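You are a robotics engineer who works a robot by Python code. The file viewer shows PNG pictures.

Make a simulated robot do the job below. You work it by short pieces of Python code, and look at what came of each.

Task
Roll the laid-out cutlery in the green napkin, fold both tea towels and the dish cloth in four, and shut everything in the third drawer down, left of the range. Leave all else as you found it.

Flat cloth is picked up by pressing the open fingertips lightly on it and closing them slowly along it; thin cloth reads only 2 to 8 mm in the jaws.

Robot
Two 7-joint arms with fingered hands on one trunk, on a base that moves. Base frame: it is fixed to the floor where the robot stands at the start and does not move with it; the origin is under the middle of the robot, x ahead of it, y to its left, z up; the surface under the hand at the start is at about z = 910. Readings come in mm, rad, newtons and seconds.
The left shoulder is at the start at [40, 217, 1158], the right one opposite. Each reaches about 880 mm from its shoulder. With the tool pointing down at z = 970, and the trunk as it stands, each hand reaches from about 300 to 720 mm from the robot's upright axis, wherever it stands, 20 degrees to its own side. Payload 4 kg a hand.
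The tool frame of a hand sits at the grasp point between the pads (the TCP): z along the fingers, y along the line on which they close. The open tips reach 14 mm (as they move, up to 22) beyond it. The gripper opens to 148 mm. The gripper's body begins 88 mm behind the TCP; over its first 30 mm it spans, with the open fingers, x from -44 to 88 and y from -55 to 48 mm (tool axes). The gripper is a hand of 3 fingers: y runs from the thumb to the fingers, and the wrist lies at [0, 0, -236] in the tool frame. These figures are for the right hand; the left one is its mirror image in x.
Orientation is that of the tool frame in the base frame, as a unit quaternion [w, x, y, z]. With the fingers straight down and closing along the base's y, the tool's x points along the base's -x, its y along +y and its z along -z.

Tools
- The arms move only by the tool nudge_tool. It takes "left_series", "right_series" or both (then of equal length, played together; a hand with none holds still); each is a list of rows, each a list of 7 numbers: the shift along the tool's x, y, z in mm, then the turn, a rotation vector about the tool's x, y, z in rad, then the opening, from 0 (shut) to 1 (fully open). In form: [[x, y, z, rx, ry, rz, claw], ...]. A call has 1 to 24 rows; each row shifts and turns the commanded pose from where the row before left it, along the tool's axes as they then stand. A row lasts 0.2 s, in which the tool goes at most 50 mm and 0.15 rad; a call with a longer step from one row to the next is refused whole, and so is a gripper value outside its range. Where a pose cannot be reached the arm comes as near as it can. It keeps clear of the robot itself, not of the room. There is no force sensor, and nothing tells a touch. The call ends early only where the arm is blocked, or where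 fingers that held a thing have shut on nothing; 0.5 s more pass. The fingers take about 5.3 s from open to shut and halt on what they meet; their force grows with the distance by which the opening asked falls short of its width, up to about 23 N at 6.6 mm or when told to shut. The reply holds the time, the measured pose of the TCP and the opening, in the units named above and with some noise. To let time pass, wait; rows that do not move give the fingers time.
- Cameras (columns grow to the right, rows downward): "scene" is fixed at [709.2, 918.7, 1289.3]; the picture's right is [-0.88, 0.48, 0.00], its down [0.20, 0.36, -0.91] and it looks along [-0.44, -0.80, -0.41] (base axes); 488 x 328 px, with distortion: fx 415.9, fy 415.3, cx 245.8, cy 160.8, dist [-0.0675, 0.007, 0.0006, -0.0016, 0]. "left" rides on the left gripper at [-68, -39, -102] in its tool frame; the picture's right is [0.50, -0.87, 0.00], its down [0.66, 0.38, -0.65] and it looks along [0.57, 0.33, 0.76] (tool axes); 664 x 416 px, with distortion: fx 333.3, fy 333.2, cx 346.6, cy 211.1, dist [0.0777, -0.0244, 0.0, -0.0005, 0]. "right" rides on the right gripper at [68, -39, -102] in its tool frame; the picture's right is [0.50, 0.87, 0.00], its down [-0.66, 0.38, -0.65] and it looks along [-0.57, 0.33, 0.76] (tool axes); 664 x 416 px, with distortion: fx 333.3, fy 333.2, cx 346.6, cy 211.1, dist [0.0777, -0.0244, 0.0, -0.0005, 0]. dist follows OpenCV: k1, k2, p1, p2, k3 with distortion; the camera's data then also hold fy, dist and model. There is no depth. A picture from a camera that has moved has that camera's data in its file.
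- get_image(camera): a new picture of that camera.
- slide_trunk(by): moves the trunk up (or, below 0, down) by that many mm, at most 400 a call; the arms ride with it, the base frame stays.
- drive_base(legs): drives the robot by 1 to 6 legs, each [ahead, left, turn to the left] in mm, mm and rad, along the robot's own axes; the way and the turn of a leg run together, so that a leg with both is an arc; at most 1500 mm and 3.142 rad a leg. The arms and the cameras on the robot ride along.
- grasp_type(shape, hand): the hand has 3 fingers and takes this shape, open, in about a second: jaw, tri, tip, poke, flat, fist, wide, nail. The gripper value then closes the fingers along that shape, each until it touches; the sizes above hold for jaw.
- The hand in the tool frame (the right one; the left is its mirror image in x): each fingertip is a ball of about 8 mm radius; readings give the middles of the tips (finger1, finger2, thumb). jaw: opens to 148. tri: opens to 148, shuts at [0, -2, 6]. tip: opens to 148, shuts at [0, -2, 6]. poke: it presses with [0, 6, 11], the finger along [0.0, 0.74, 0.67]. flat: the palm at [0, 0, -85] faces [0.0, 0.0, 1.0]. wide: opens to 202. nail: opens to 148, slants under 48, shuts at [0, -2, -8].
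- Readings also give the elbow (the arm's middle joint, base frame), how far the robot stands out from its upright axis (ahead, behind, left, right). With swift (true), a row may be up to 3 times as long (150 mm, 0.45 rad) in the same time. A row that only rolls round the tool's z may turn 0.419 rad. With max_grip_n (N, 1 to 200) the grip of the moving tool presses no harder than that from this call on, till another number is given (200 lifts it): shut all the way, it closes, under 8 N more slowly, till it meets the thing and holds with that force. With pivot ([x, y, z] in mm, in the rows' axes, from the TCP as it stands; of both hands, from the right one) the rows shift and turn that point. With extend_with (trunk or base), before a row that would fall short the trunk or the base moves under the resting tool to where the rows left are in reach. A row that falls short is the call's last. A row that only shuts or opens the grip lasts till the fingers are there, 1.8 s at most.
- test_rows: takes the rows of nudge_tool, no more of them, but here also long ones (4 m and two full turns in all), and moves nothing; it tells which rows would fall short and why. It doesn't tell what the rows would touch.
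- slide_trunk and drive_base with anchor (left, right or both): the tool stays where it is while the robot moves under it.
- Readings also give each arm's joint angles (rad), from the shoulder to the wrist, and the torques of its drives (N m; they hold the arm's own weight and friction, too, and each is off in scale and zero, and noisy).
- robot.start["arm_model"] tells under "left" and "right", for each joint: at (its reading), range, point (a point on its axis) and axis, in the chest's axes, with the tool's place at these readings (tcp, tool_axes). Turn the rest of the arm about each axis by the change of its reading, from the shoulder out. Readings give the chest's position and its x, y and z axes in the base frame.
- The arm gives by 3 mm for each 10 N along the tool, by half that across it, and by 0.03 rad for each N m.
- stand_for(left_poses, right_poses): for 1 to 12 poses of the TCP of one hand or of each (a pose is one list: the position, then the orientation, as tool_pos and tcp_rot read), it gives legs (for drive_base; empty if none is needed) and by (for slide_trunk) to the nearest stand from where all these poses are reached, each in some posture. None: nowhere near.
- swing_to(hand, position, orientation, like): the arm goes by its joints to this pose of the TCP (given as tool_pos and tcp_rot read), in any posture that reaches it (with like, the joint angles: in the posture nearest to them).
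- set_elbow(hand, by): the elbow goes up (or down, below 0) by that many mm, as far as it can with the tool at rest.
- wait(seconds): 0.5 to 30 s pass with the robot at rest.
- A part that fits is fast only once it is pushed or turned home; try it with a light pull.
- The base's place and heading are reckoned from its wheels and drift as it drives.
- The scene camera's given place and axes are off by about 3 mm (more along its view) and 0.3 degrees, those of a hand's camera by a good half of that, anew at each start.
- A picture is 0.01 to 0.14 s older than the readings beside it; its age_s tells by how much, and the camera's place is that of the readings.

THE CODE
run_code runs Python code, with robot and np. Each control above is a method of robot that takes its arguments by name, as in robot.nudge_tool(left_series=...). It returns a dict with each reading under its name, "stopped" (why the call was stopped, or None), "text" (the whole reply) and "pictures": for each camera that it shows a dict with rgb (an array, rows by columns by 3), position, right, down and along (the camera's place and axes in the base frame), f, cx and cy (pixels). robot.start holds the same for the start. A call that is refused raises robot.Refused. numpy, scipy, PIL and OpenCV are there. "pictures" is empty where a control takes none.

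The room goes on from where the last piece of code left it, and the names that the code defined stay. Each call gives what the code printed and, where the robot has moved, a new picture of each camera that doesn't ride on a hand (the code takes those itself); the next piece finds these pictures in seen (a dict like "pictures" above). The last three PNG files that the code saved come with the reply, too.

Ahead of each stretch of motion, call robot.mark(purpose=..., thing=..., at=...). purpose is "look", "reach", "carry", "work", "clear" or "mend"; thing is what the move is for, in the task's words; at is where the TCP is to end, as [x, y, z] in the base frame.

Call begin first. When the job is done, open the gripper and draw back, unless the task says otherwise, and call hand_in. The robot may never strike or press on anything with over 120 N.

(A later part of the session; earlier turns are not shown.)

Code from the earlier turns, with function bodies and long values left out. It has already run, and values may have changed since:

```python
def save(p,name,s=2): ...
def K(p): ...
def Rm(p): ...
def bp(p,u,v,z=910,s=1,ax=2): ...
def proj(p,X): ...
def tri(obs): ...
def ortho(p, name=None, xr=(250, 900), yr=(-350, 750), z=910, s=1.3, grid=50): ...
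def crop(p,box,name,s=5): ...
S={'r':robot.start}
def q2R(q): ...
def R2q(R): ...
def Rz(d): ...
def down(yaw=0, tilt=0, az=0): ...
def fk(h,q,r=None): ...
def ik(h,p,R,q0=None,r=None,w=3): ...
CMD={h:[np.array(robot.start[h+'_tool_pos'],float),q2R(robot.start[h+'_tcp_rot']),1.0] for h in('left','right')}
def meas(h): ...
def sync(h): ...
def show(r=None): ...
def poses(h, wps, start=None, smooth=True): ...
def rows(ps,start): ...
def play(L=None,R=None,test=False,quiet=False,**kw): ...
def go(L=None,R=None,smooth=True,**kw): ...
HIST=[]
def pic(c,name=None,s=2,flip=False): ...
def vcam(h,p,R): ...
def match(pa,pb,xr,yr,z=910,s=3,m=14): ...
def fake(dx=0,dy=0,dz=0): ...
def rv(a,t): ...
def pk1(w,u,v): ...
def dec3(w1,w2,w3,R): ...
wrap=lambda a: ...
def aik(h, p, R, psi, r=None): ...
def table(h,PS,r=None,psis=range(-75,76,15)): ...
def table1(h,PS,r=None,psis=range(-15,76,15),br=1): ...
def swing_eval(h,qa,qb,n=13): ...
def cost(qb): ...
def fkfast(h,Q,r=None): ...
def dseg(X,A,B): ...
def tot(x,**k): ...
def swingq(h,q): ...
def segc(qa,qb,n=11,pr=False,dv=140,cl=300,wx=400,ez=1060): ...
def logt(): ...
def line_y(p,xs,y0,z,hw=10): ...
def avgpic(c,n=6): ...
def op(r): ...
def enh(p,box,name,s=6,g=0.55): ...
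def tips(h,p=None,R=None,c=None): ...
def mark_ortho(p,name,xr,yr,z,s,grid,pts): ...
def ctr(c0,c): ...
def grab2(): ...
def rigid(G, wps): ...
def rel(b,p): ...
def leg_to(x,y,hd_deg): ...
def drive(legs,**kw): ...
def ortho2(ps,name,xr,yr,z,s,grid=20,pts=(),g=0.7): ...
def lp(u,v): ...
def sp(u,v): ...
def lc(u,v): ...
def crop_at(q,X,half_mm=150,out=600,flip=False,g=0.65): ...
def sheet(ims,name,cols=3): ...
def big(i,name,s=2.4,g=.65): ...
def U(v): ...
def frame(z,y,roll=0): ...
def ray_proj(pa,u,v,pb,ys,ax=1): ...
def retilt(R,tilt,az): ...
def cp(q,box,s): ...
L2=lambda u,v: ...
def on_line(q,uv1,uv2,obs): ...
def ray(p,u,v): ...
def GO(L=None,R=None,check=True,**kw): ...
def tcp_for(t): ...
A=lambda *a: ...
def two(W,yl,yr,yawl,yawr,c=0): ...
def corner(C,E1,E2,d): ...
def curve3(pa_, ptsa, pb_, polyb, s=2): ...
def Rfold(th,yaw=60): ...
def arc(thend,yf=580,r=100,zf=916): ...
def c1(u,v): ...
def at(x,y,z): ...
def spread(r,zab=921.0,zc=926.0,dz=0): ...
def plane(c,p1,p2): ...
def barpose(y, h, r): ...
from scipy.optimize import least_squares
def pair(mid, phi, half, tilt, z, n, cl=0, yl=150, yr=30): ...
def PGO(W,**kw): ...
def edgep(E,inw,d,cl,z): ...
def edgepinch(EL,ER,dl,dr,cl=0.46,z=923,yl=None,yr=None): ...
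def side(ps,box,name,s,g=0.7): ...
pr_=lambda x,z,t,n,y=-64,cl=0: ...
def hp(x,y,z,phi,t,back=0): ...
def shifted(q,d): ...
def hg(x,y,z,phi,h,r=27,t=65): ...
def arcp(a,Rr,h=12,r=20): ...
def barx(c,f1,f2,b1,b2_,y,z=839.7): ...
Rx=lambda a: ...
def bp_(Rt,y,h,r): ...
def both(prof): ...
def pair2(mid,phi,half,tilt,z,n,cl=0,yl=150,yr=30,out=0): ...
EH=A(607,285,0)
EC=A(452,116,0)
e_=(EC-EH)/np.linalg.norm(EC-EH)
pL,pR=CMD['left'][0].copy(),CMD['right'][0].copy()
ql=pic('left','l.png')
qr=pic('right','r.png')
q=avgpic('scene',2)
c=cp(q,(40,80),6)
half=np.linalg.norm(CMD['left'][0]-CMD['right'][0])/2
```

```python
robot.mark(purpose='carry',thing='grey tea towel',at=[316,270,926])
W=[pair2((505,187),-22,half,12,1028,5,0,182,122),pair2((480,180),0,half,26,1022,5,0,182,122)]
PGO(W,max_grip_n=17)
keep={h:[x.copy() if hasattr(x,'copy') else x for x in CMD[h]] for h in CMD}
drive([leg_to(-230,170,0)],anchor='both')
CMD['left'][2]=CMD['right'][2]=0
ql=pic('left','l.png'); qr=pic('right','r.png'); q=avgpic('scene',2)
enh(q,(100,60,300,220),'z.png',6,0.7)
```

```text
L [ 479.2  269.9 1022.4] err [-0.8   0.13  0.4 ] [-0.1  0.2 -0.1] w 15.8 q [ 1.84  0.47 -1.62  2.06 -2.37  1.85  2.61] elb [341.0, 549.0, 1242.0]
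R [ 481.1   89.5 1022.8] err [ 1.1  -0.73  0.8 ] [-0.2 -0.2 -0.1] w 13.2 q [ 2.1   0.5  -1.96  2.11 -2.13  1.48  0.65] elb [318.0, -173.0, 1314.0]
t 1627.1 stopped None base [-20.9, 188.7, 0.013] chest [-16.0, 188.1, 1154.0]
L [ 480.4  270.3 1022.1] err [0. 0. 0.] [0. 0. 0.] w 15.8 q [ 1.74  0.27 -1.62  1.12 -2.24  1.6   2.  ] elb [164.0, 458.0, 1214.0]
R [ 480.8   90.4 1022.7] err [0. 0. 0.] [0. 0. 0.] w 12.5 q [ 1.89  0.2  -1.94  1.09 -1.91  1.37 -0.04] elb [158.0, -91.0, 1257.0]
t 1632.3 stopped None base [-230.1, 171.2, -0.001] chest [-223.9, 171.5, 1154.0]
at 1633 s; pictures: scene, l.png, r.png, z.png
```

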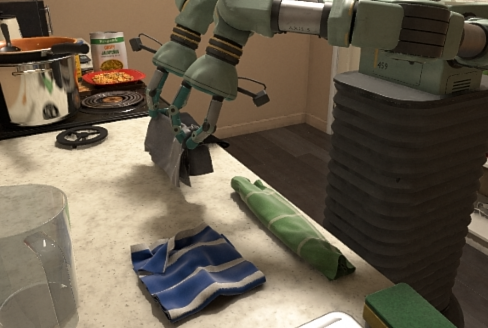

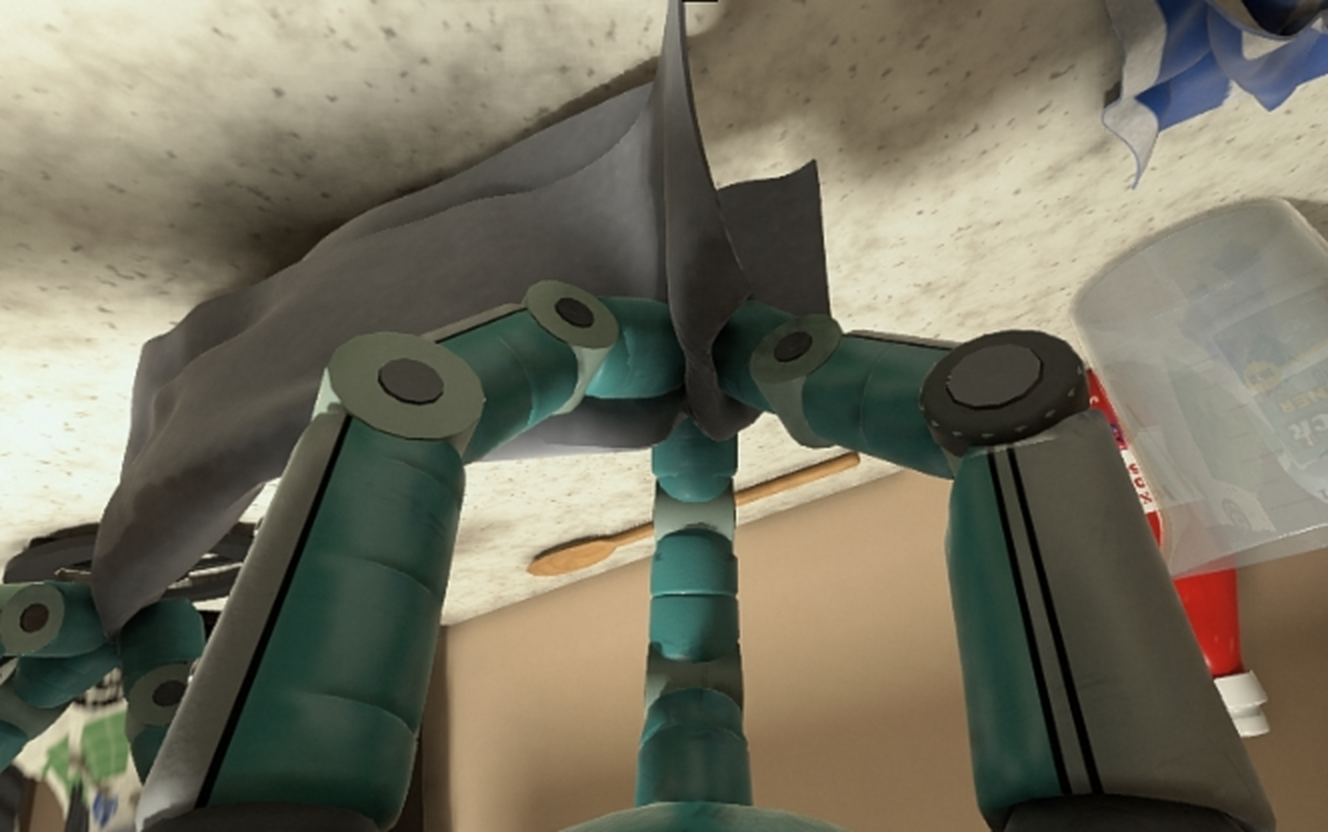

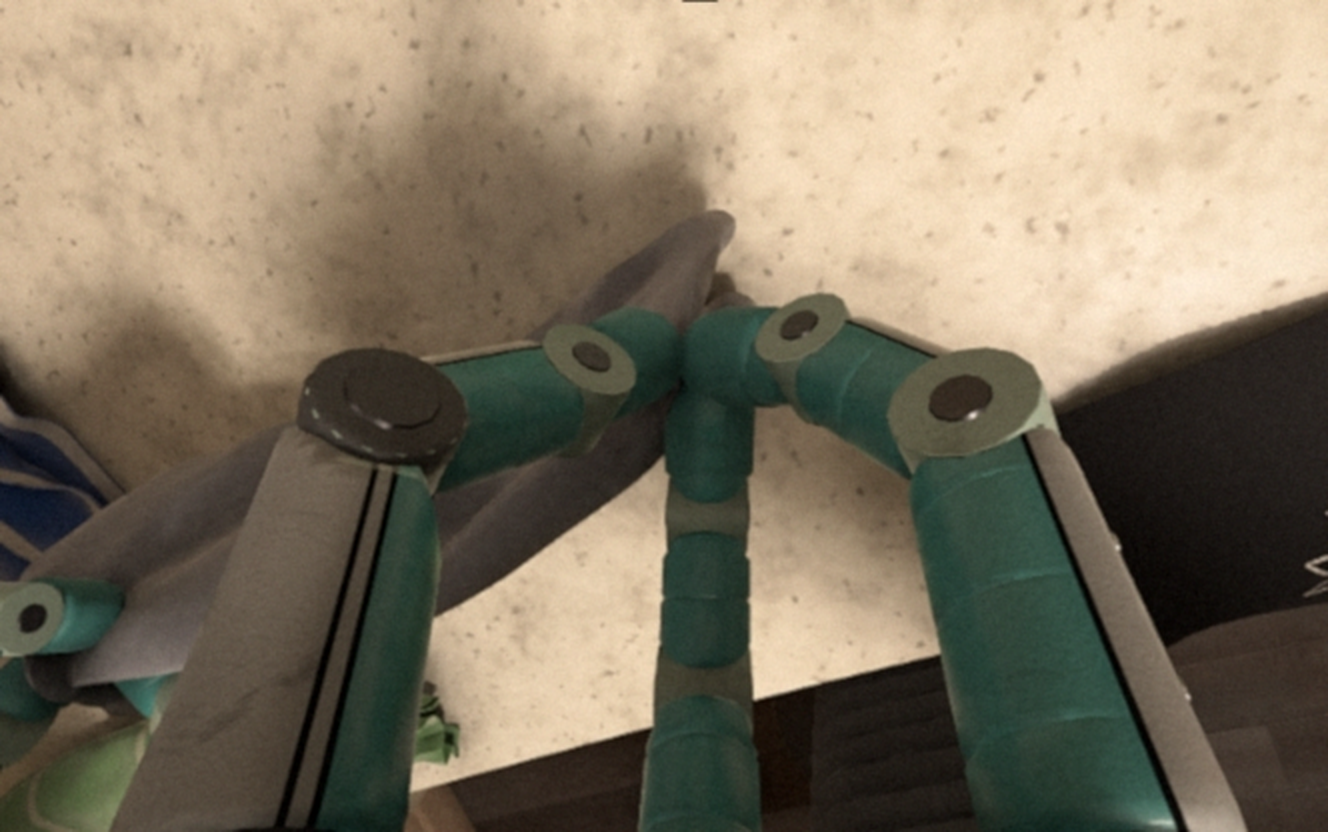

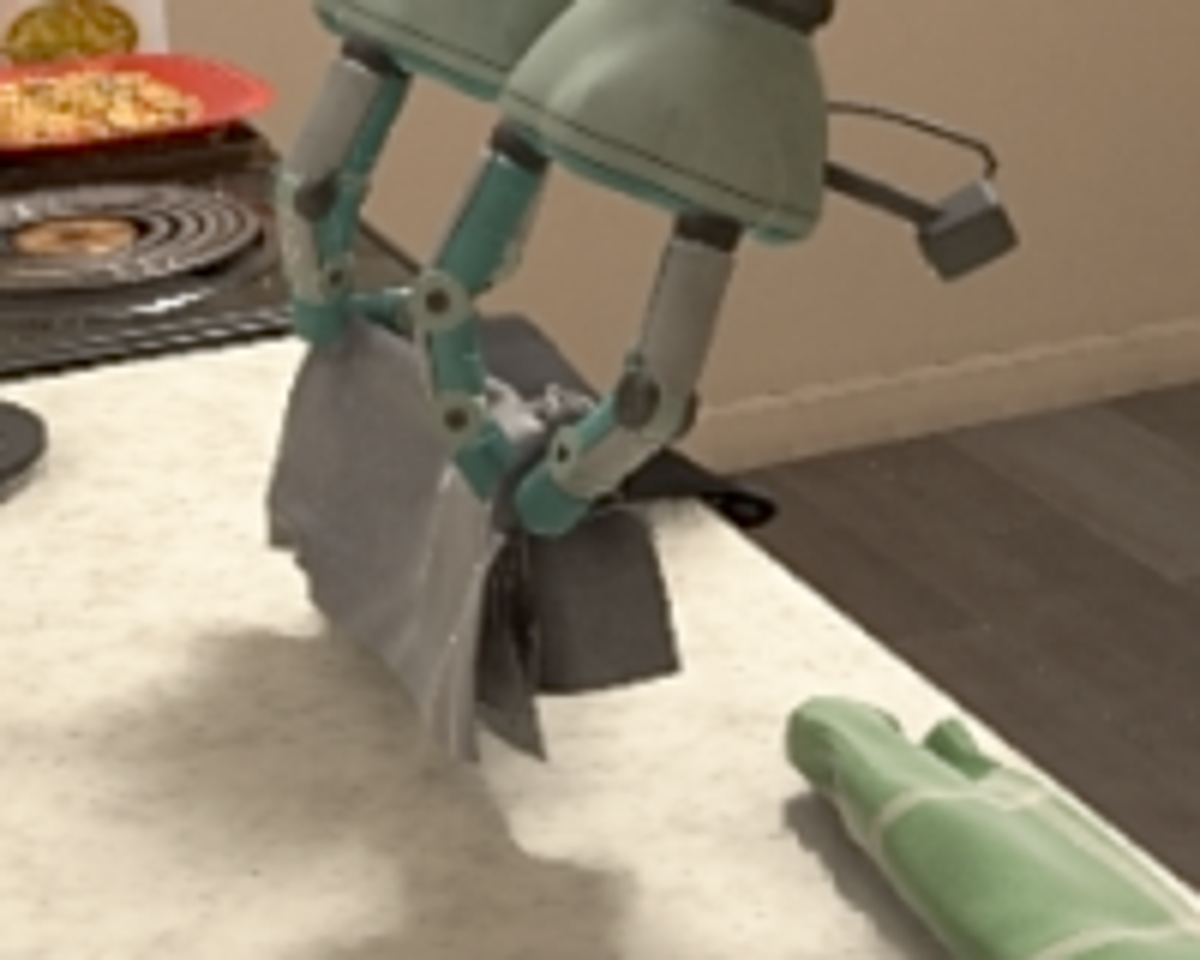

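```python
for u,v in [(415,792),(640,735),(755,698),(940,655)]: print('edge',bp(qr,u,v,912,2).round(1))
W=[pair2((x,y),0,half,t,z,n,0,yl,122) for x,y,z,t,n,yl in [(478,192,1012,24,4,152),(462,189,1000,25,2,150),(435,185,988,27,3,150),(402,182,966,30,3,153),(365,180,943,33,3,160),(336,180,930,36,3,166),(317,180,926,38,2,170)]]
PGO(W,max_grip_n=17)
ql=pic('left','l.png'); qr=pic('right','r.png'); q=avgpic('scene',3)
enh(q,(140,80,300,220),'z.png',7,0.7)
```

```text
edge [332.4 340.7 912. ]
edge [330.5 214.3 912. ]
edge [333.8 157.3 912. ]
edge [332.7  81.1 912. ]
L [316.2 268.3 926. ] err [-0.8  -1.47  0.  ] [ 0.1  0.1 -0.3] w 15.8 q [ 1.62  0.52 -1.77  2.11 -2.84  1.74  2.55] elb [142.0, 542.0, 1164.0]
R [316.8  90.2 926.2] err [-0.2  -0.03  0.2 ] [-0.  -0.1  0.1] w 12.5 q [ 1.87  0.38 -2.1   2.08 -2.65  1.44  0.94] elb [147.1, -157.0, 1243.0]
t 1638.2 stopped None base [-230.0, 171.2, -0.001] chest [-225.1, 171.4, 1153.9]
at 1638 s; pictures: scene, l.png, r.png, z.png
```

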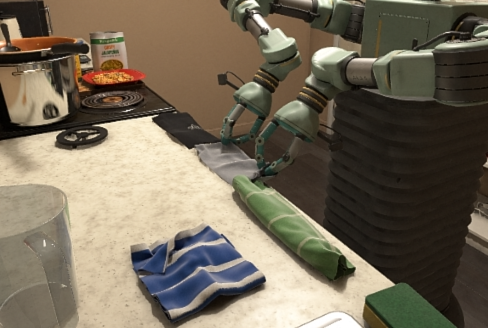

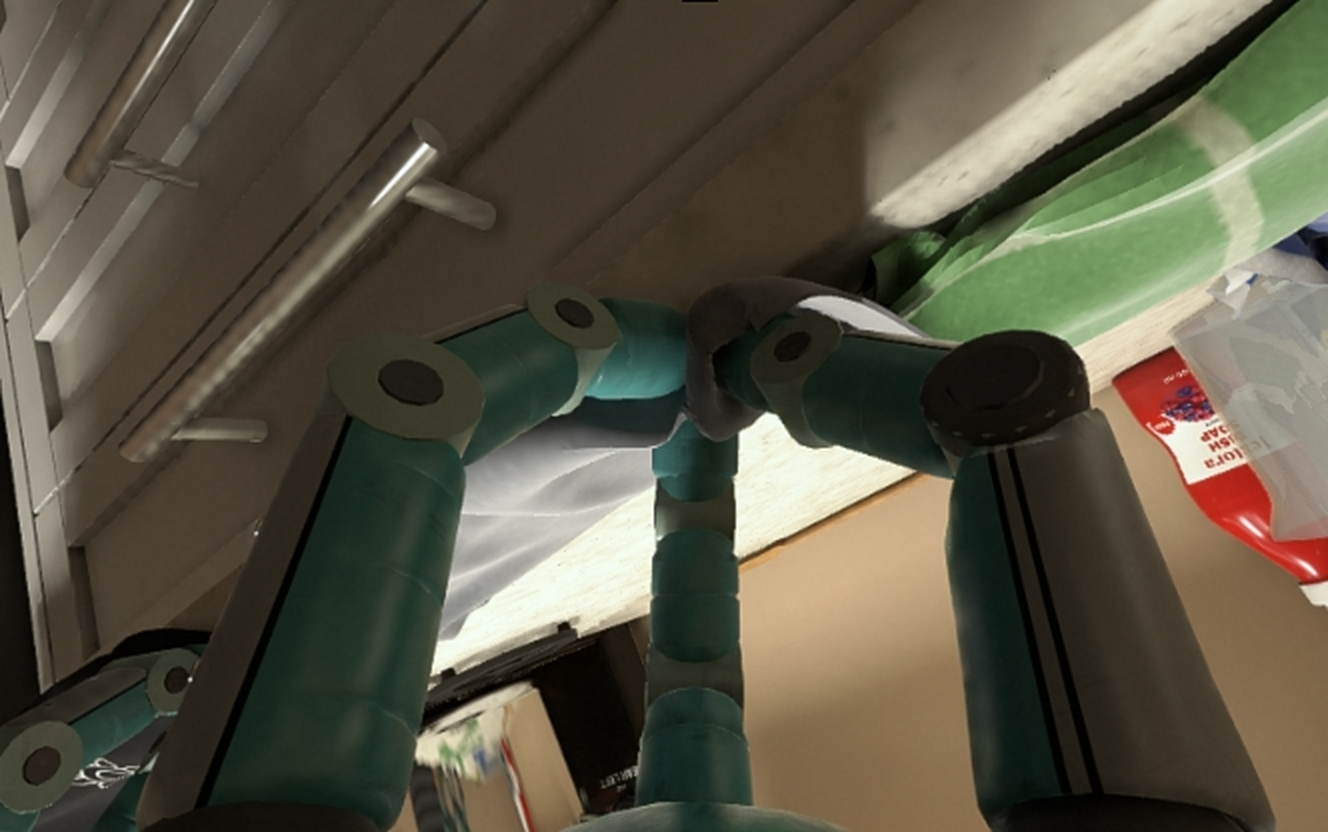

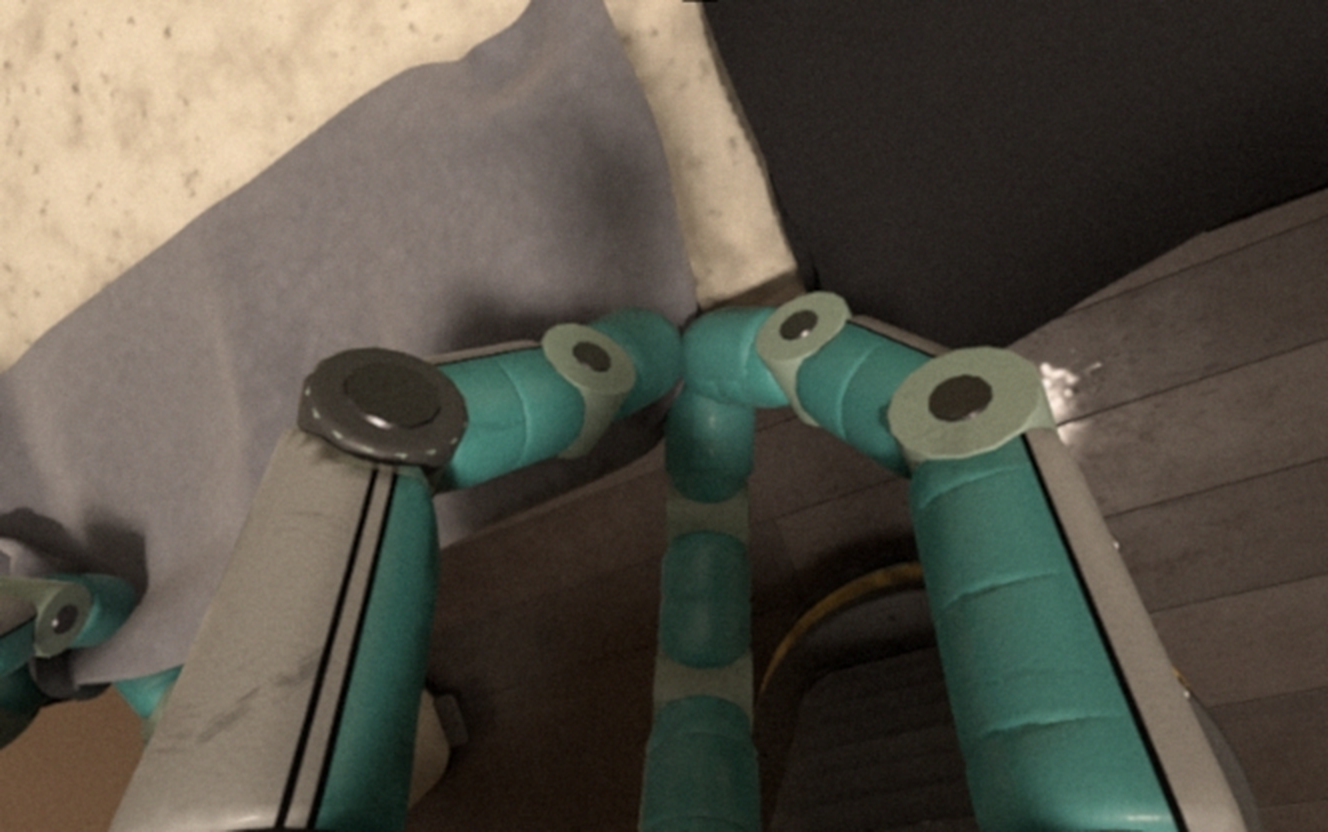

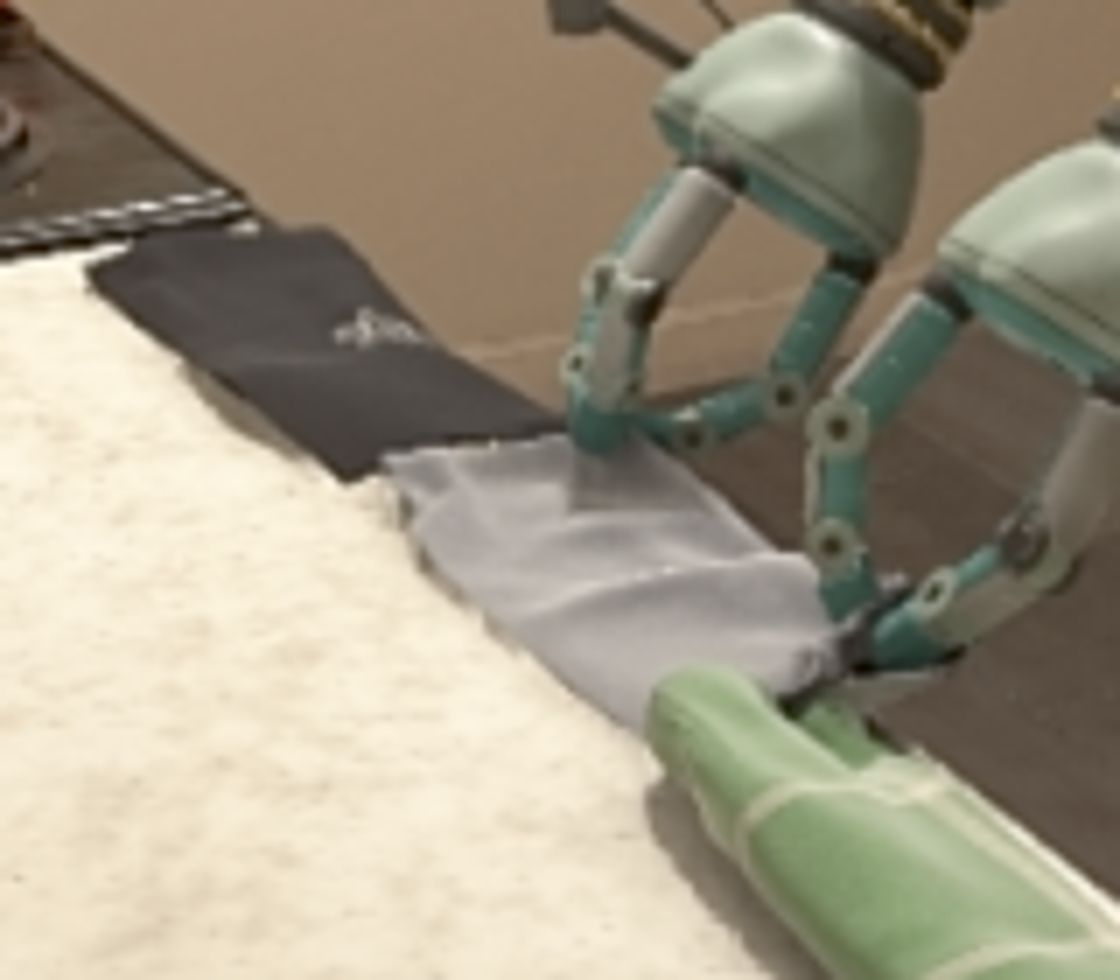

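```python
robot.mark(purpose='clear',thing='grey tea towel',at=[280,285,990])
RLc,RRc=CMD['left'][1],CMD['right'][1]
GO(L=[(A(317,270,927),RLc,0.3,6),(A(300,284,938),RLc,0.36,3),(A(275,290,985),down(160,28,0),0.38,4)],
   R=[(A(317,91,931),RRc,0.22,6),(A(300,92,946),RRc,0.28,3),(A(275,80,985),down(112,28,0),0.36,4)])
ql=avgpic('left',2); qr=avgpic('right',2); q=avgpic('scene',4)
enh(ql,(0,0,664,416),'a.png',2,0.7); enh(qr,(0,0,664,416),'b.png',2,0.7); enh(q,(140,80,300,220),'z.png',7,0.7)
```

```text
L [274.4 288.7 984.7] err [-0.6 -1.3 -0.3] [ 0.1 -0.1 -0.3] w 55.2 q [ 1.77  0.59 -1.68  2.16 -2.48  1.79  2.26] elb [124.0, 565.0, 1217.0]
R [274.4  79.7 985. ] err [-0.6 -0.3  0. ] [ 0.1  0.  -0. ] w 51.6 q [ 1.98  0.47 -1.93  2.13 -2.3   1.51  0.89] elb [125.0, -186.0, 1278.0]
t 1641.8 stopped None base [-230.0, 171.2, -0.001] chest [-225.3, 171.3, 1153.9]
at 1642 s; pictures: scene, a.png, b.png, z.png
```

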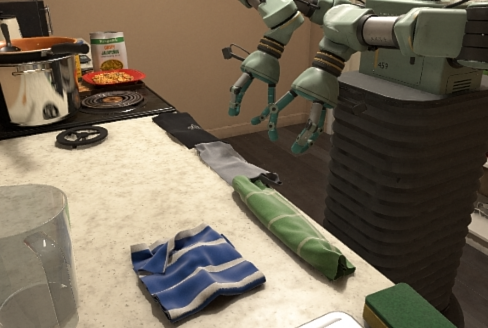

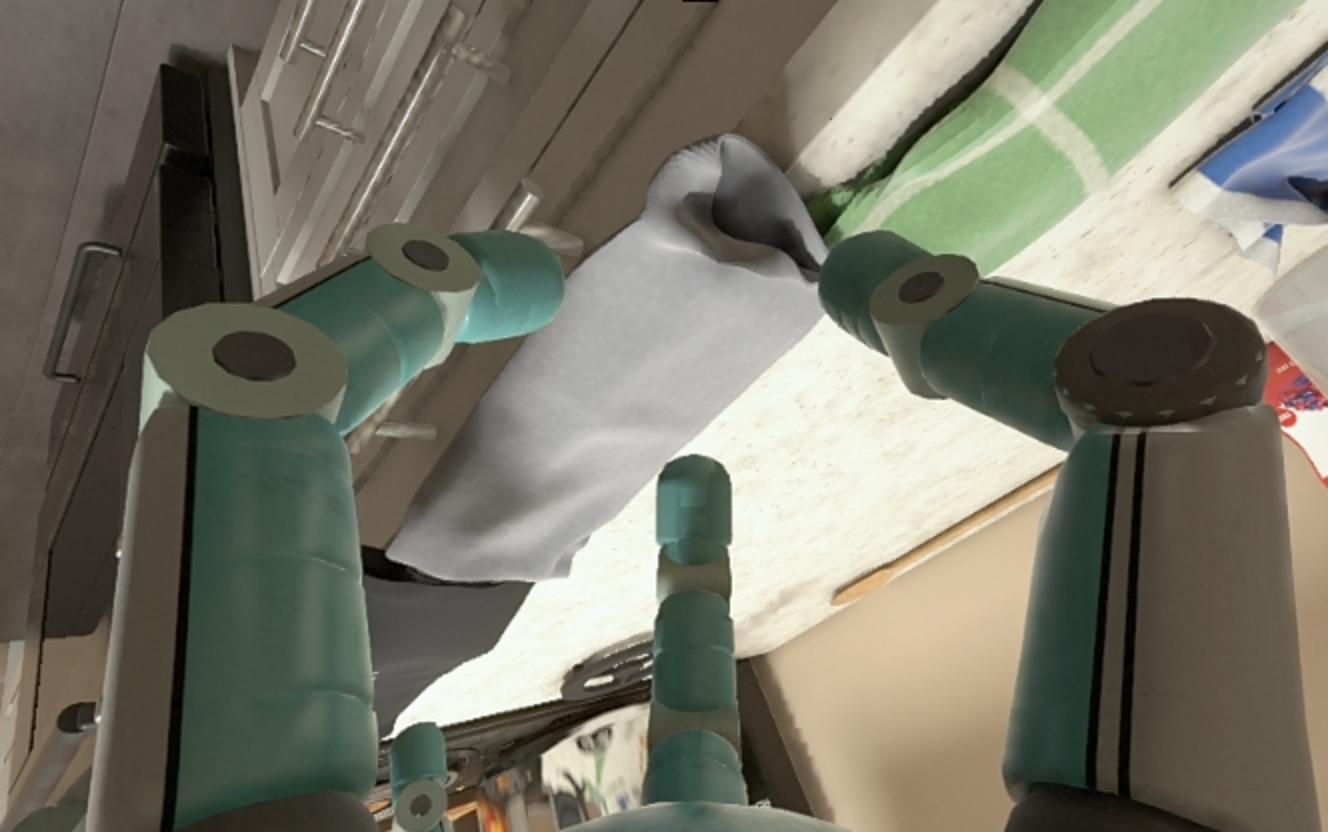

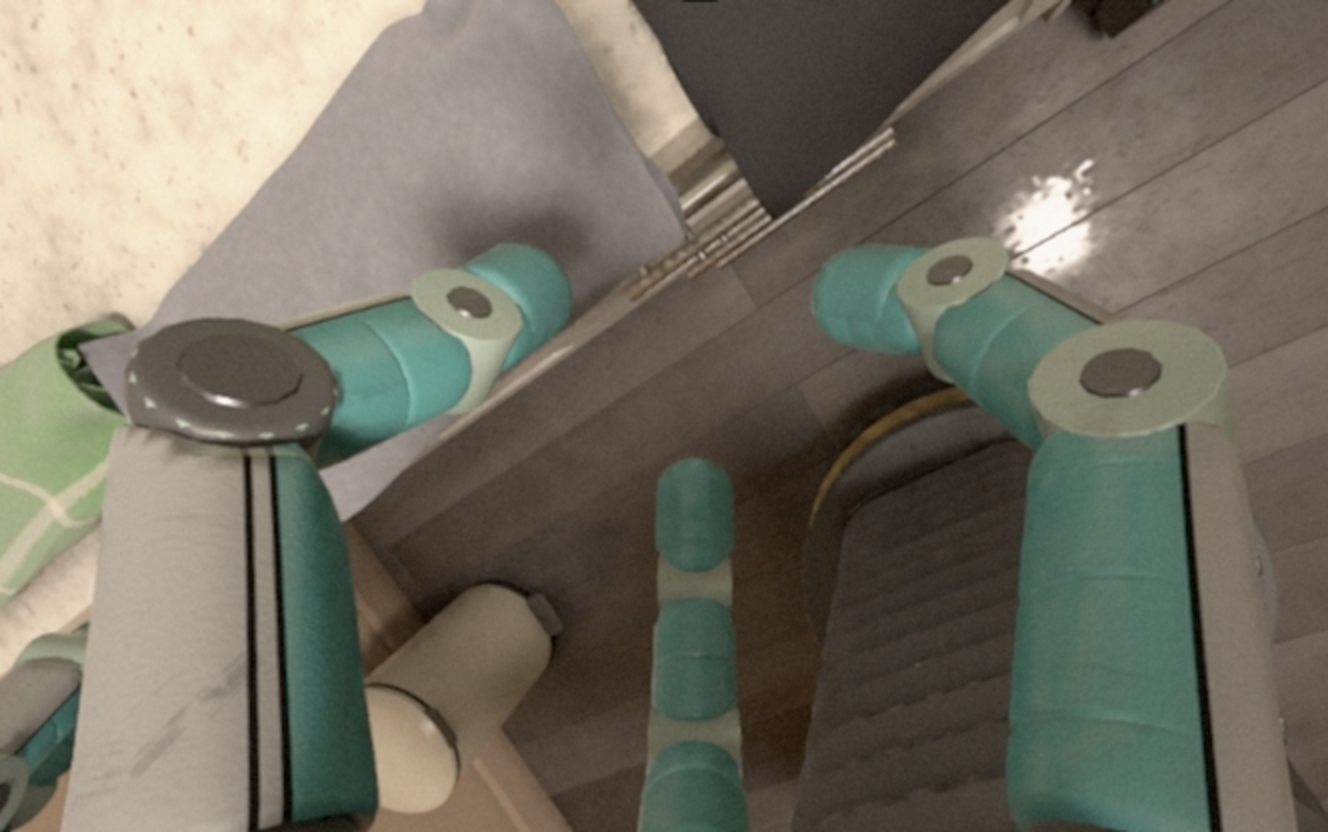

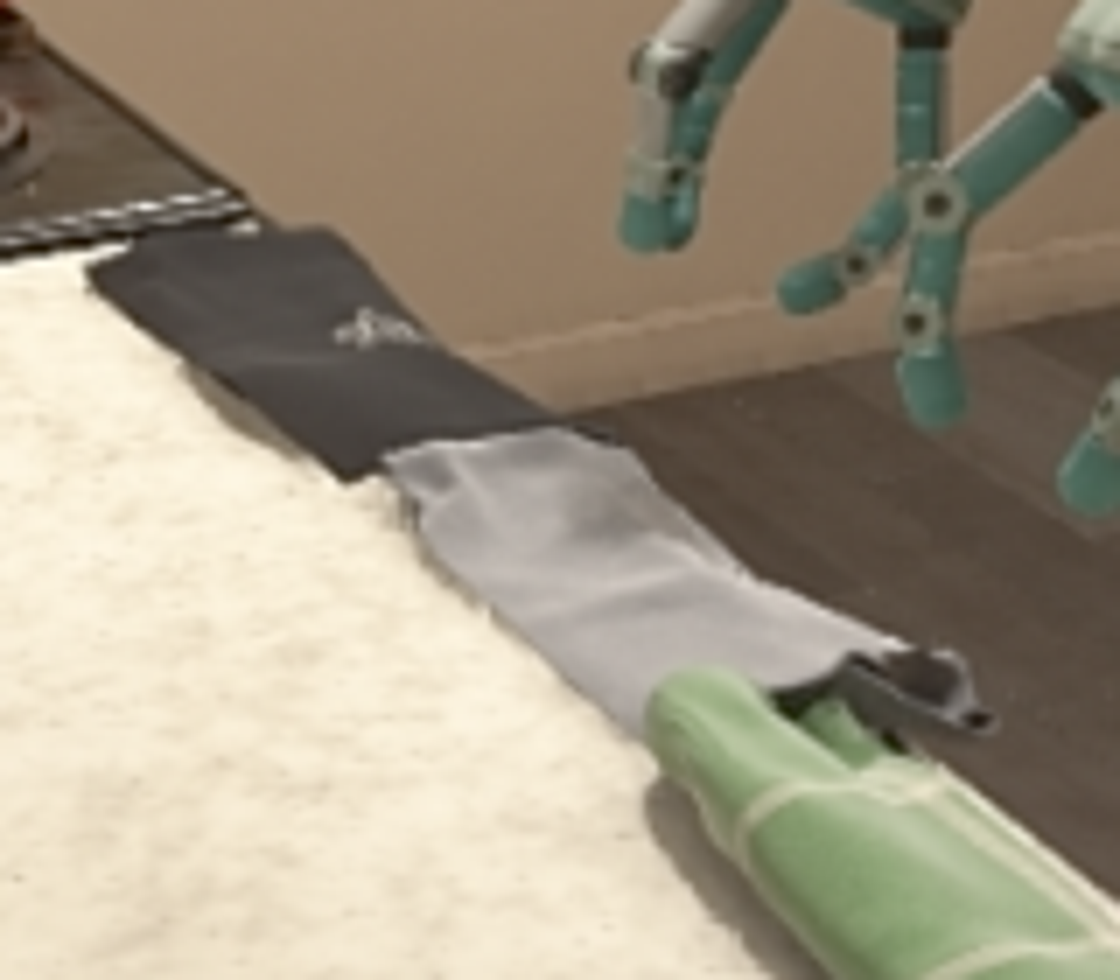

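```python
li=[i for i,(cam,h) in enumerate(HIST) if cam=='left']
pa=HIST[li[-2]][1]; print(np.round(pa['position']),np.round(ql['position']))
print('h1 left end',tri([(pa,430,136,2),(ql,530,192,2)]))
print('h1 right post foot',tri([(pa,262,431,2),(ql,432,432,2)]))
print('h1 left post foot',tri([(pa,487,216,2),(ql,575,247,2)]))
for x in (308,312,316,320):
    print(x,'h1',bp(ql,530,192,x,2,ax=0).round(0),'h2',bp(ql,457,15,x,2,ax=0).round(0),bp(pa,82,175,x,2,ax=0).round(0),'h3',bp(ql,302,133,x,2,ax=0).round(0),'h4',bp(ql,287,58,x,2,ax=0).round(0))
enh(ql,(90,0,290,200),'a.png',6,0.6)
```

```text
[207. 320. 970.] [ 182.  349. 1052.]
h1 left end (array([334.77, 215.92, 808.35]), [0.9, 0.9])
h1 right post foot (array([370.07,  43.09, 809.96]), [0.4, 0.4])
h1 left post foot (array([367.56, 200.39, 811.93]), [0.4, 0.4])
308 h1 [308. 239. 851.] h2 [308. 236. 732.] [308.  85. 729.] h3 [308.  79. 612.] h4 [308.  77. 526.]
312 h1 [312. 235. 844.] h2 [312. 233. 722.] [312.  76. 720.] h3 [312.  71. 598.] h4 [312.  69. 510.]
316 h1 [316. 231. 838.] h2 [316. 229. 712.] [316.  67. 710.] h3 [316.  62. 584.] h4 [316.  60. 493.]
320 h1 [320. 228. 832.] h2 [320. 226. 701.] [320.  57. 700.] h3 [320.  54. 570.] h4 [320.  51. 476.]
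at 1642 s; pictures: a.png
```

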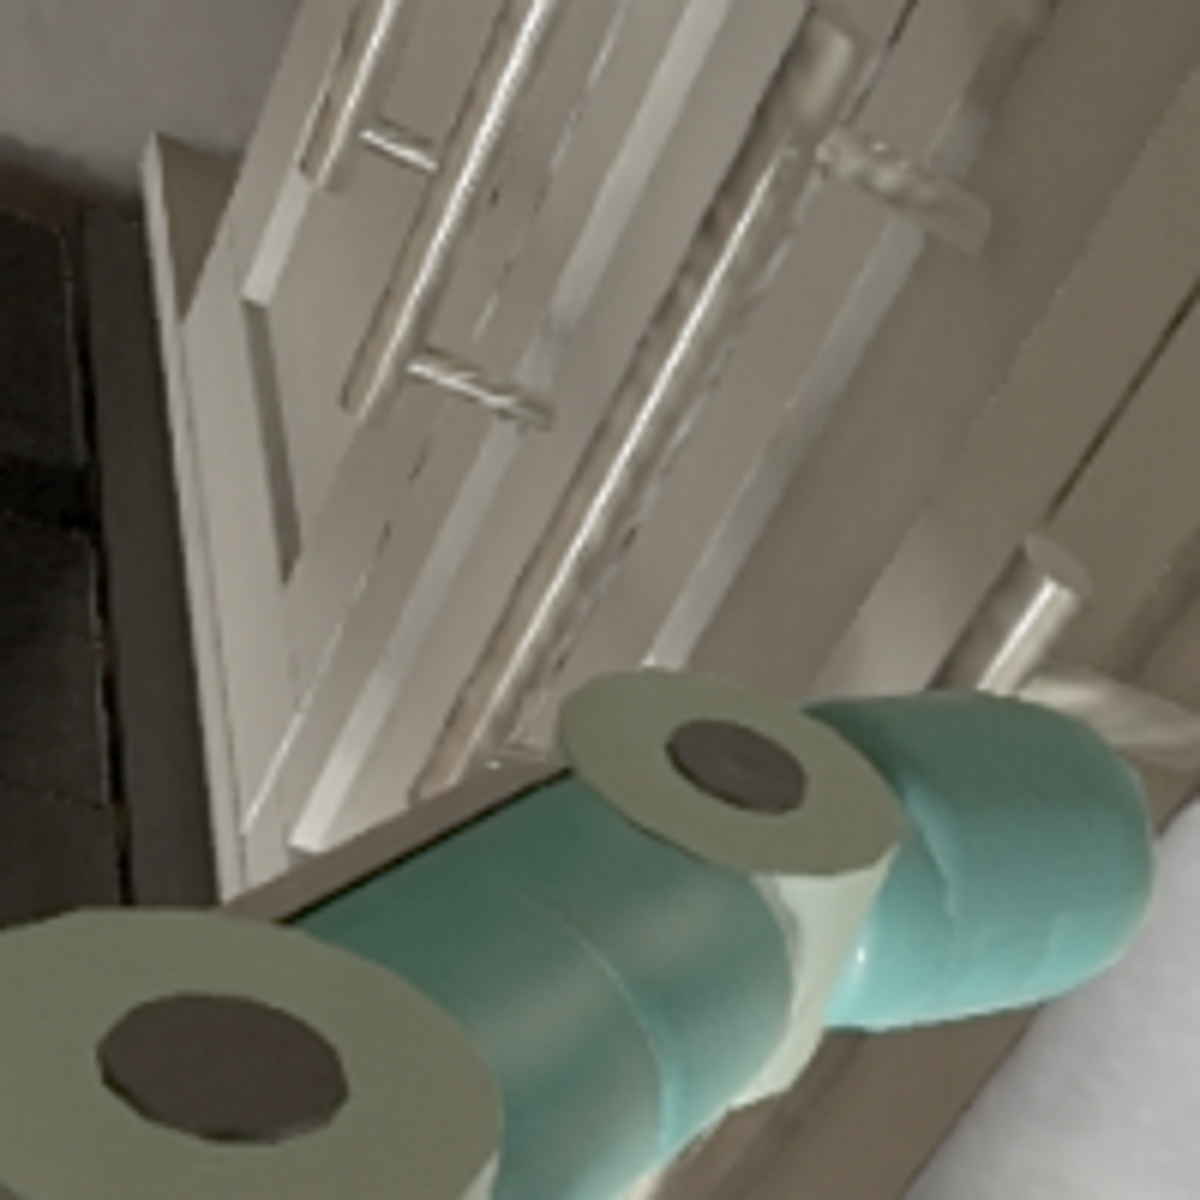

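```python
obs=[((-20.9,188.7),(271.6,90)),((-248.1,-79.1),(287.5,61)),((-230,171.2),(336,76)),((-11,85.4),(246,79.5)),((-200.6,-561.8),(210,43))]
def res(v): return np.concatenate([(proj(q,A(b[0]+v[0]-7,b[1]+v[1],v[2]))[0]-np.array(uv)) for b,uv in obs])
f=least_squares(res,[180,-150,1000]); print(f.x,f.fun.round(1))
for z in (150,200,250): print(z,bp(qr,850,515,z,2).round(0)-A(-230,171,0),bp(qr,1000,440,z,2).round(0)-A(-230,171,0),bp(qr,900,415,z,2).round(0)-A(-230,171,0))
print(S['r']['text'][-420:])
enh(q,(300,0,488,328),'z.png',4,0.5)
```

```text
[ 219.53  -79.91 1039.84] [ 0.1 -1.2 -0.  -0.2 -0.4  1.7  0.7  0.7 -0.5 -1.4]
150 [163. 150. 150.] [172. -85. 150.] [266.   9. 150.]
200 [181. 135. 200.] [190. -88. 200.] [279.   2. 200.]
250 [199. 120. 250.] [207. -91. 250.] [292.  -6. 250.]
ght_elbow: [125.0, -186.0, 1278.0]
left joints allow a turn about the tool's z of: [5.934, -1.047]
right joints allow a turn about the tool's z of: [2.618, -4.363]
trunk travel left (down, up): [-325.0, 180.0]
robot x, y, heading: [-230.0, 171.2, -0.001]
stands out: [550.0, 280.0, 460.0, 430.0]
chest position: [-225.3, 171.3, 1153.9]
chest axes: [[1.0, -0.0008, -0.0046], [0.0008, 1.0, -0.0001], [0.0046, 0.0001, 1.0]]
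at 1642 s; pictures: z.png
```

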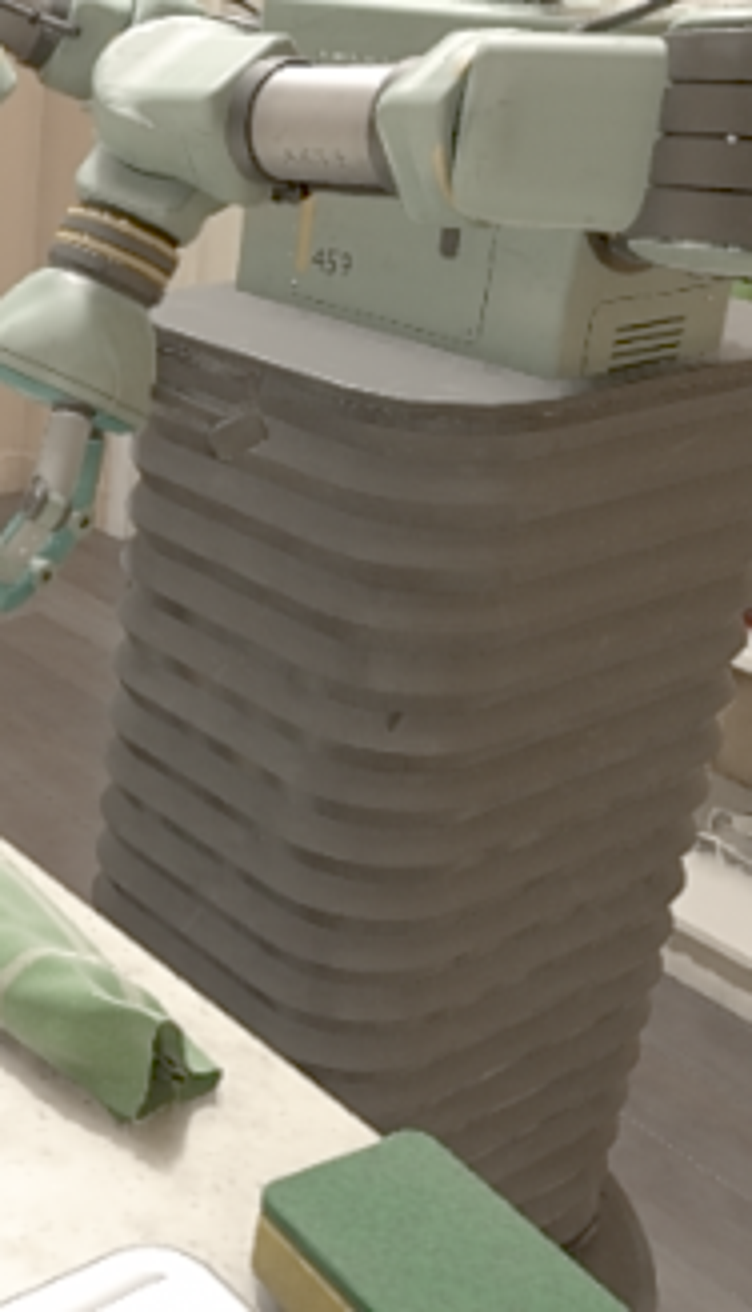

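```python
off=A(-230,171,0)-A(-260,450,0)
for t0,t1,yy in ((35,35,150),(45,35,150),(35,20,150),(35,20,110)):
    W=[(A(215,yy,800)+off,down(70,30,0),0.36,8),(A(270,yy,600)+off,down(30,t0,0),0.36,8),(A(340,yy,520)+off,down(30,t0,0),0.36,4),(A(150,yy,520)+off,down(30,(t0+t1)/2,0),0,8),(A(-30,yy,520)+off,down(30,t1,0),0,8)]
    print(t0,t1,yy); rt=go(R=W,test=True,swift=True)
```

```text
35 35 150
right rows 36 max step 45.7 0.092
right hand would fall short: row 5, 6, 7, 8, 9, 10, 11, 12, 13, 14, 15, 16, 17, 18 (row 5: joint 5 at its end (1 is at the shoulder); short by 39.0 mm and 0.14 rad; another posture of the arm reaches the last pose; with extend_with the robot looks for a place from which the rows are in reach)
right fingertips at the last pose, as now bent (base frame): [[-24.0, -129.0, 493.0], [19.0, -99.0, 523.0], [19.0, -160.0, 523.0]]
45 35 150
right rows 36 max step 45.7 0.093
right hand would fall short: row 5, 6, 7, 8, 9, 10, 11, 12, 13, 14, 15, 16, 17, 18 (row 5: joint 5 at its end (1 is at the shoulder); short by 43.0 mm and 0.157 rad; another posture of the arm reaches the last pose; with extend_with the robot looks for a place from which the rows are in reach)
right fingertips at the last pose, as now bent (base frame): [[-24.0, -129.0, 493.0], [19.0, -99.0, 523.0], [19.0, -160.0, 524.0]]
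35 20 150
right rows 36 max step 45.7 0.092
right hand would fall short: row 5, 6, 7, 8, 9, 10, 11, 12, 13, 14, 15, 16, 17, 18 (row 5: joint 5 at its end (1 is at the shoulder); short by 39.0 mm and 0.14 rad; another posture of the arm reaches the last pose; with extend_with the robot looks for a place from which the rows are in reach)
right fingertips at the last pose, as now bent (base frame): [[-29.0, -129.0, 501.0], [19.0, -99.0, 519.0], [20.0, -160.0, 519.0]]
35 20 110
right rows 36 max step 52.2 0.092
right hand would fall short: row 6, 7, 8, 9, 13, 14, 15, 16, 17, 18 (row 6: joint 5 at its end (1 is at the shoulder); short by 49.0 mm and 0.157 rad; another posture of the arm reaches the last pose; with extend_with the robot looks for a place from which the rows are in reach)
right fingertips at the last pose, as now bent (base frame): [[-29.0, -169.0, 501.0], [20.0, -139.0, 519.0], [20.0, -200.0, 519.0]]
at 1642 s; pictures: scene
```

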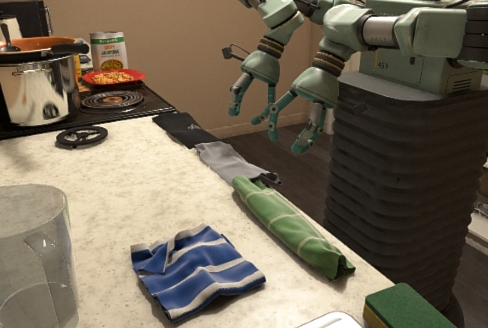

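```python
def st(bx,by,cz): return {'chest axes':np.eye(3).tolist(),'chest position':[bx+5,by,cz]}
def feas(h,p_,R_,r_):
    out=[]
    for psi in range(-40,91,10):
        for q_,mg,el in aik(h,p_,R_,psi,r_):
            if q_[5]>0 and q_[2]<0 and mg>0.05: out.append((psi,round(mg,2),round(q_[4],1),round(q_[6],1)))
    return (out[0],out[-1]) if out else None
for cz in (835,900,1000):
    print('chest',cz)
    for nm,p_,R_,b in [('handle t35',A(340,150,520),down(30,35,0),(-260,450)),('handle t25',A(340,150,520),down(30,25,0),(-260,450)),('end t20',A(-30,150,520),down(30,20,0),(-260,450)),('end t5',A(-30,150,520),down(30,5,0),(-260,450)),
                       ('lay start',A(320,-85,590),down(30,25,0),(-280,0)),('lay end',A(210,-85,490),down(30,25,0),(-280,0)),('roll',A(100,-135,490),down(120),(-280,0))]:
        print('  ',nm,feas('right',p_,R_,st(*b,cz)))
for cz in (1154,1000,900):
    for t in (50,60,75,90):
        print(cz,t,feas('right',A(312,-85,918),down(30,t,0),st(-280,0,cz)))
```

```text
chest 835
   handle t35 ((-10, np.float64(0.09), np.float64(-2.8), np.float64(1.6)), (40, np.float64(0.07), np.float64(-2.6), np.float64(2.5)))
   handle t25 ((-20, np.float64(0.12), np.float64(-2.7), np.float64(1.3)), (40, np.float64(0.1), np.float64(-2.1), np.float64(2.0)))
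   end t20 None
   end t5 None
   lay start ((-10, np.float64(0.14), np.float64(-2.7), np.float64(1.7)), (50, np.float64(0.13), np.float64(-1.9), np.float64(2.3)))
   lay end ((-40, np.float64(0.12), np.float64(2.7), np.float64(1.3)), (40, np.float64(0.18), np.float64(-2.5), np.float64(2.8)))
   roll ((-20, np.float64(0.07), np.float64(-2.8), np.float64(0.1)), (40, np.float64(0.17), np.float64(-2.0), np.float64(0.9)))
chest 900
   handle t35 ((0, np.float64(0.09), np.float64(-2.8), np.float64(1.8)), (40, np.float64(0.13), np.float64(-2.7), np.float64(2.6)))
   handle t25 ((-20, np.float64(0.09), np.float64(-2.8), np.float64(1.3)), (40, np.float64(0.15), np.float64(-2.2), np.float64(2.1)))
   end t20 None
   end t5 None
   lay start ((-10, np.float64(0.09), np.float64(-2.8), np.float64(1.7)), (50, np.float64(0.1), np.float64(-2.0), np.float64(2.5)))
   lay end ((-40, np.float64(0.05), np.float64(2.8), np.float64(1.4)), (40, np.float64(0.12), np.float64(-2.7), np.float64(2.9)))
   roll ((-10, np.float64(0.19), np.float64(-2.7), np.float64(0.3)), (40, np.float64(0.14), np.float64(-2.1), np.float64(1.0)))
chest 1000
   handle t35 None
   handle t25 ((-20, np.float64(0.08), np.float64(-2.8), np.float64(1.3)), (40, np.float64(0.23), np.float64(-2.3), np.float64(2.2)))
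   end t20 ((30, np.float64(0.06), np.float64(2.8), np.float64(2.1)), (50, np.float64(0.09), np.float64(2.7), np.float64(2.5)))
   end t5 ((-40, np.float64(0.05), np.float64(2.8), np.float64(0.7)), (-40, np.float64(0.05), np.float64(2.8), np.float64(0.7)))
   lay start ((0, np.float64(0.16), np.float64(-2.7), np.float64(2.0)), (50, np.float64(0.05), np.float64(-2.2), np.float64(2.6)))
   lay end ((40, np.float64(0.05), np.float64(-2.8), np.float64(2.9)), (40, np.float64(0.05), np.float64(-2.8), np.float64(2.9)))
   roll ((-10, np.float64(0.12), np.float64(-2.7), np.float64(0.3)), (40, np.float64(0.11), np.float64(-2.3), np.float64(1.0)))
1154 50 ((-40, np.float64(0.26), np.float64(2.6), np.float64(1.3)), (-30, np.float64(0.13), np.float64(2.7), np.float64(1.5)))
1154 60 ((-40, np.float64(0.39), np.float64(2.5), np.float64(1.4)), (0, np.float64(0.08), np.float64(2.8), np.float64(2.1)))
1154 75 ((-40, np.float64(0.46), np.float64(2.2), np.float64(1.6)), (40, np.float64(0.16), np.float64(2.6), np.float64(2.8)))
1154 90 ((-40, np.float64(0.56), np.float64(2.0), np.float64(1.9)), (40, np.float64(0.11), np.float64(2.1), np.float64(2.6)))
1000 50 ((-40, np.float64(0.2), np.float64(2.5), np.float64(0.9)), (60, np.float64(0.07), np.float64(-2.4), np.float64(2.9)))
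1000 60 ((-40, np.float64(0.36), np.float64(2.4), np.float64(1.0)), (50, np.float64(0.09), np.float64(-2.8), np.float64(2.9)))
1000 75 ((-40, np.float64(0.3), np.float64(2.3), np.float64(1.2)), (20, np.float64(0.05), np.float64(2.8), np.float64(2.3)))
1000 90 ((-40, np.float64(0.31), np.float64(2.1), np.float64(1.5)), (50, np.float64(0.11), np.float64(2.5), np.float64(2.8)))
900 50 ((-30, np.float64(0.07), np.float64(2.8), np.float64(1.0)), (60, np.float64(0.13), np.float64(-1.9), np.float64(2.5)))
900 60 ((-40, np.float64(0.06), np.float64(2.3), np.float64(0.7)), (60, np.float64(0.13), np.float64(-2.4), np.float64(2.9)))
900 75 ((-40, np.float64(0.33), np.float64(2.3), np.float64(1.0)), (-10, np.float64(0.12), np.float64(2.7), np.float64(1.6)))
900 90 ((-40, np.float64(0.27), np.float64(2.2), np.float64(1.2)), (40, np.float64(0.09), np.float64(2.8), np.float64(2.6)))
at 1642 s; pictures: none, as the robot has not moved
```

```python
robot.mark(purpose='reach',thing='third drawer',at=[300,140,580])
drive([leg_to(-380,180,0)])
r=robot.slide_trunk(by=-255); S['r']=r; sync('left'); sync('right'); CMD['left'][2]=0.38; CMD['right'][2]=0.36
GO(R=[(A(200,115,670),down(70,30,0),0.36,5),(A(285,140,600),down(30,32,0),0.36,5)],swift=True)
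ql=avgpic('left',4); qr=avgpic('right',4)
enh(ql,(0,0,664,416),'a.png',2,0.6); enh(qr,(0,0,664,416),'b.png',2,0.6)
```

```text
L [120.9 300.  987.3] err [0. 0. 0.] [0. 0. 0.] w 55.2 q [ 1.77  0.59 -1.68  2.15 -2.48  1.78  2.25] elb [-26.0, 575.0, 1215.0]
R [122.3  91.4 986.8] err [0. 0. 0.] [0. 0. 0.] w 51.6 q [ 1.97  0.47 -1.94  2.11 -2.3   1.51  0.88] elb [-22.0, -175.0, 1276.0]
t 1643.0 stopped None base [-378.7, 181.4, -0.003] chest [-382.7, 180.8, 1153.9]
L [125.2 299.7 729.9] err [-0.3  0.8 -1. ] [0. 0. 0.] w 55.2 q [ 1.78  0.59 -1.68  2.16 -2.48  1.79  2.26] elb [-26.0, 575.0, 961.0]
R [284.9 140.2 599.9] err [-0.1  0.2 -0.1] [ 0.  -0.  -0.3] w 51.8 q [ 1.46  0.25 -1.7   1.4  -2.62  1.43  1.96] elb [20.0, -98.0, 854.0]
t 1649.5 stopped None base [-378.3, 181.4, -0.003] chest [-374.4, 180.5, 898.0]
at 1650 s; pictures: scene, a.png, b.png
```

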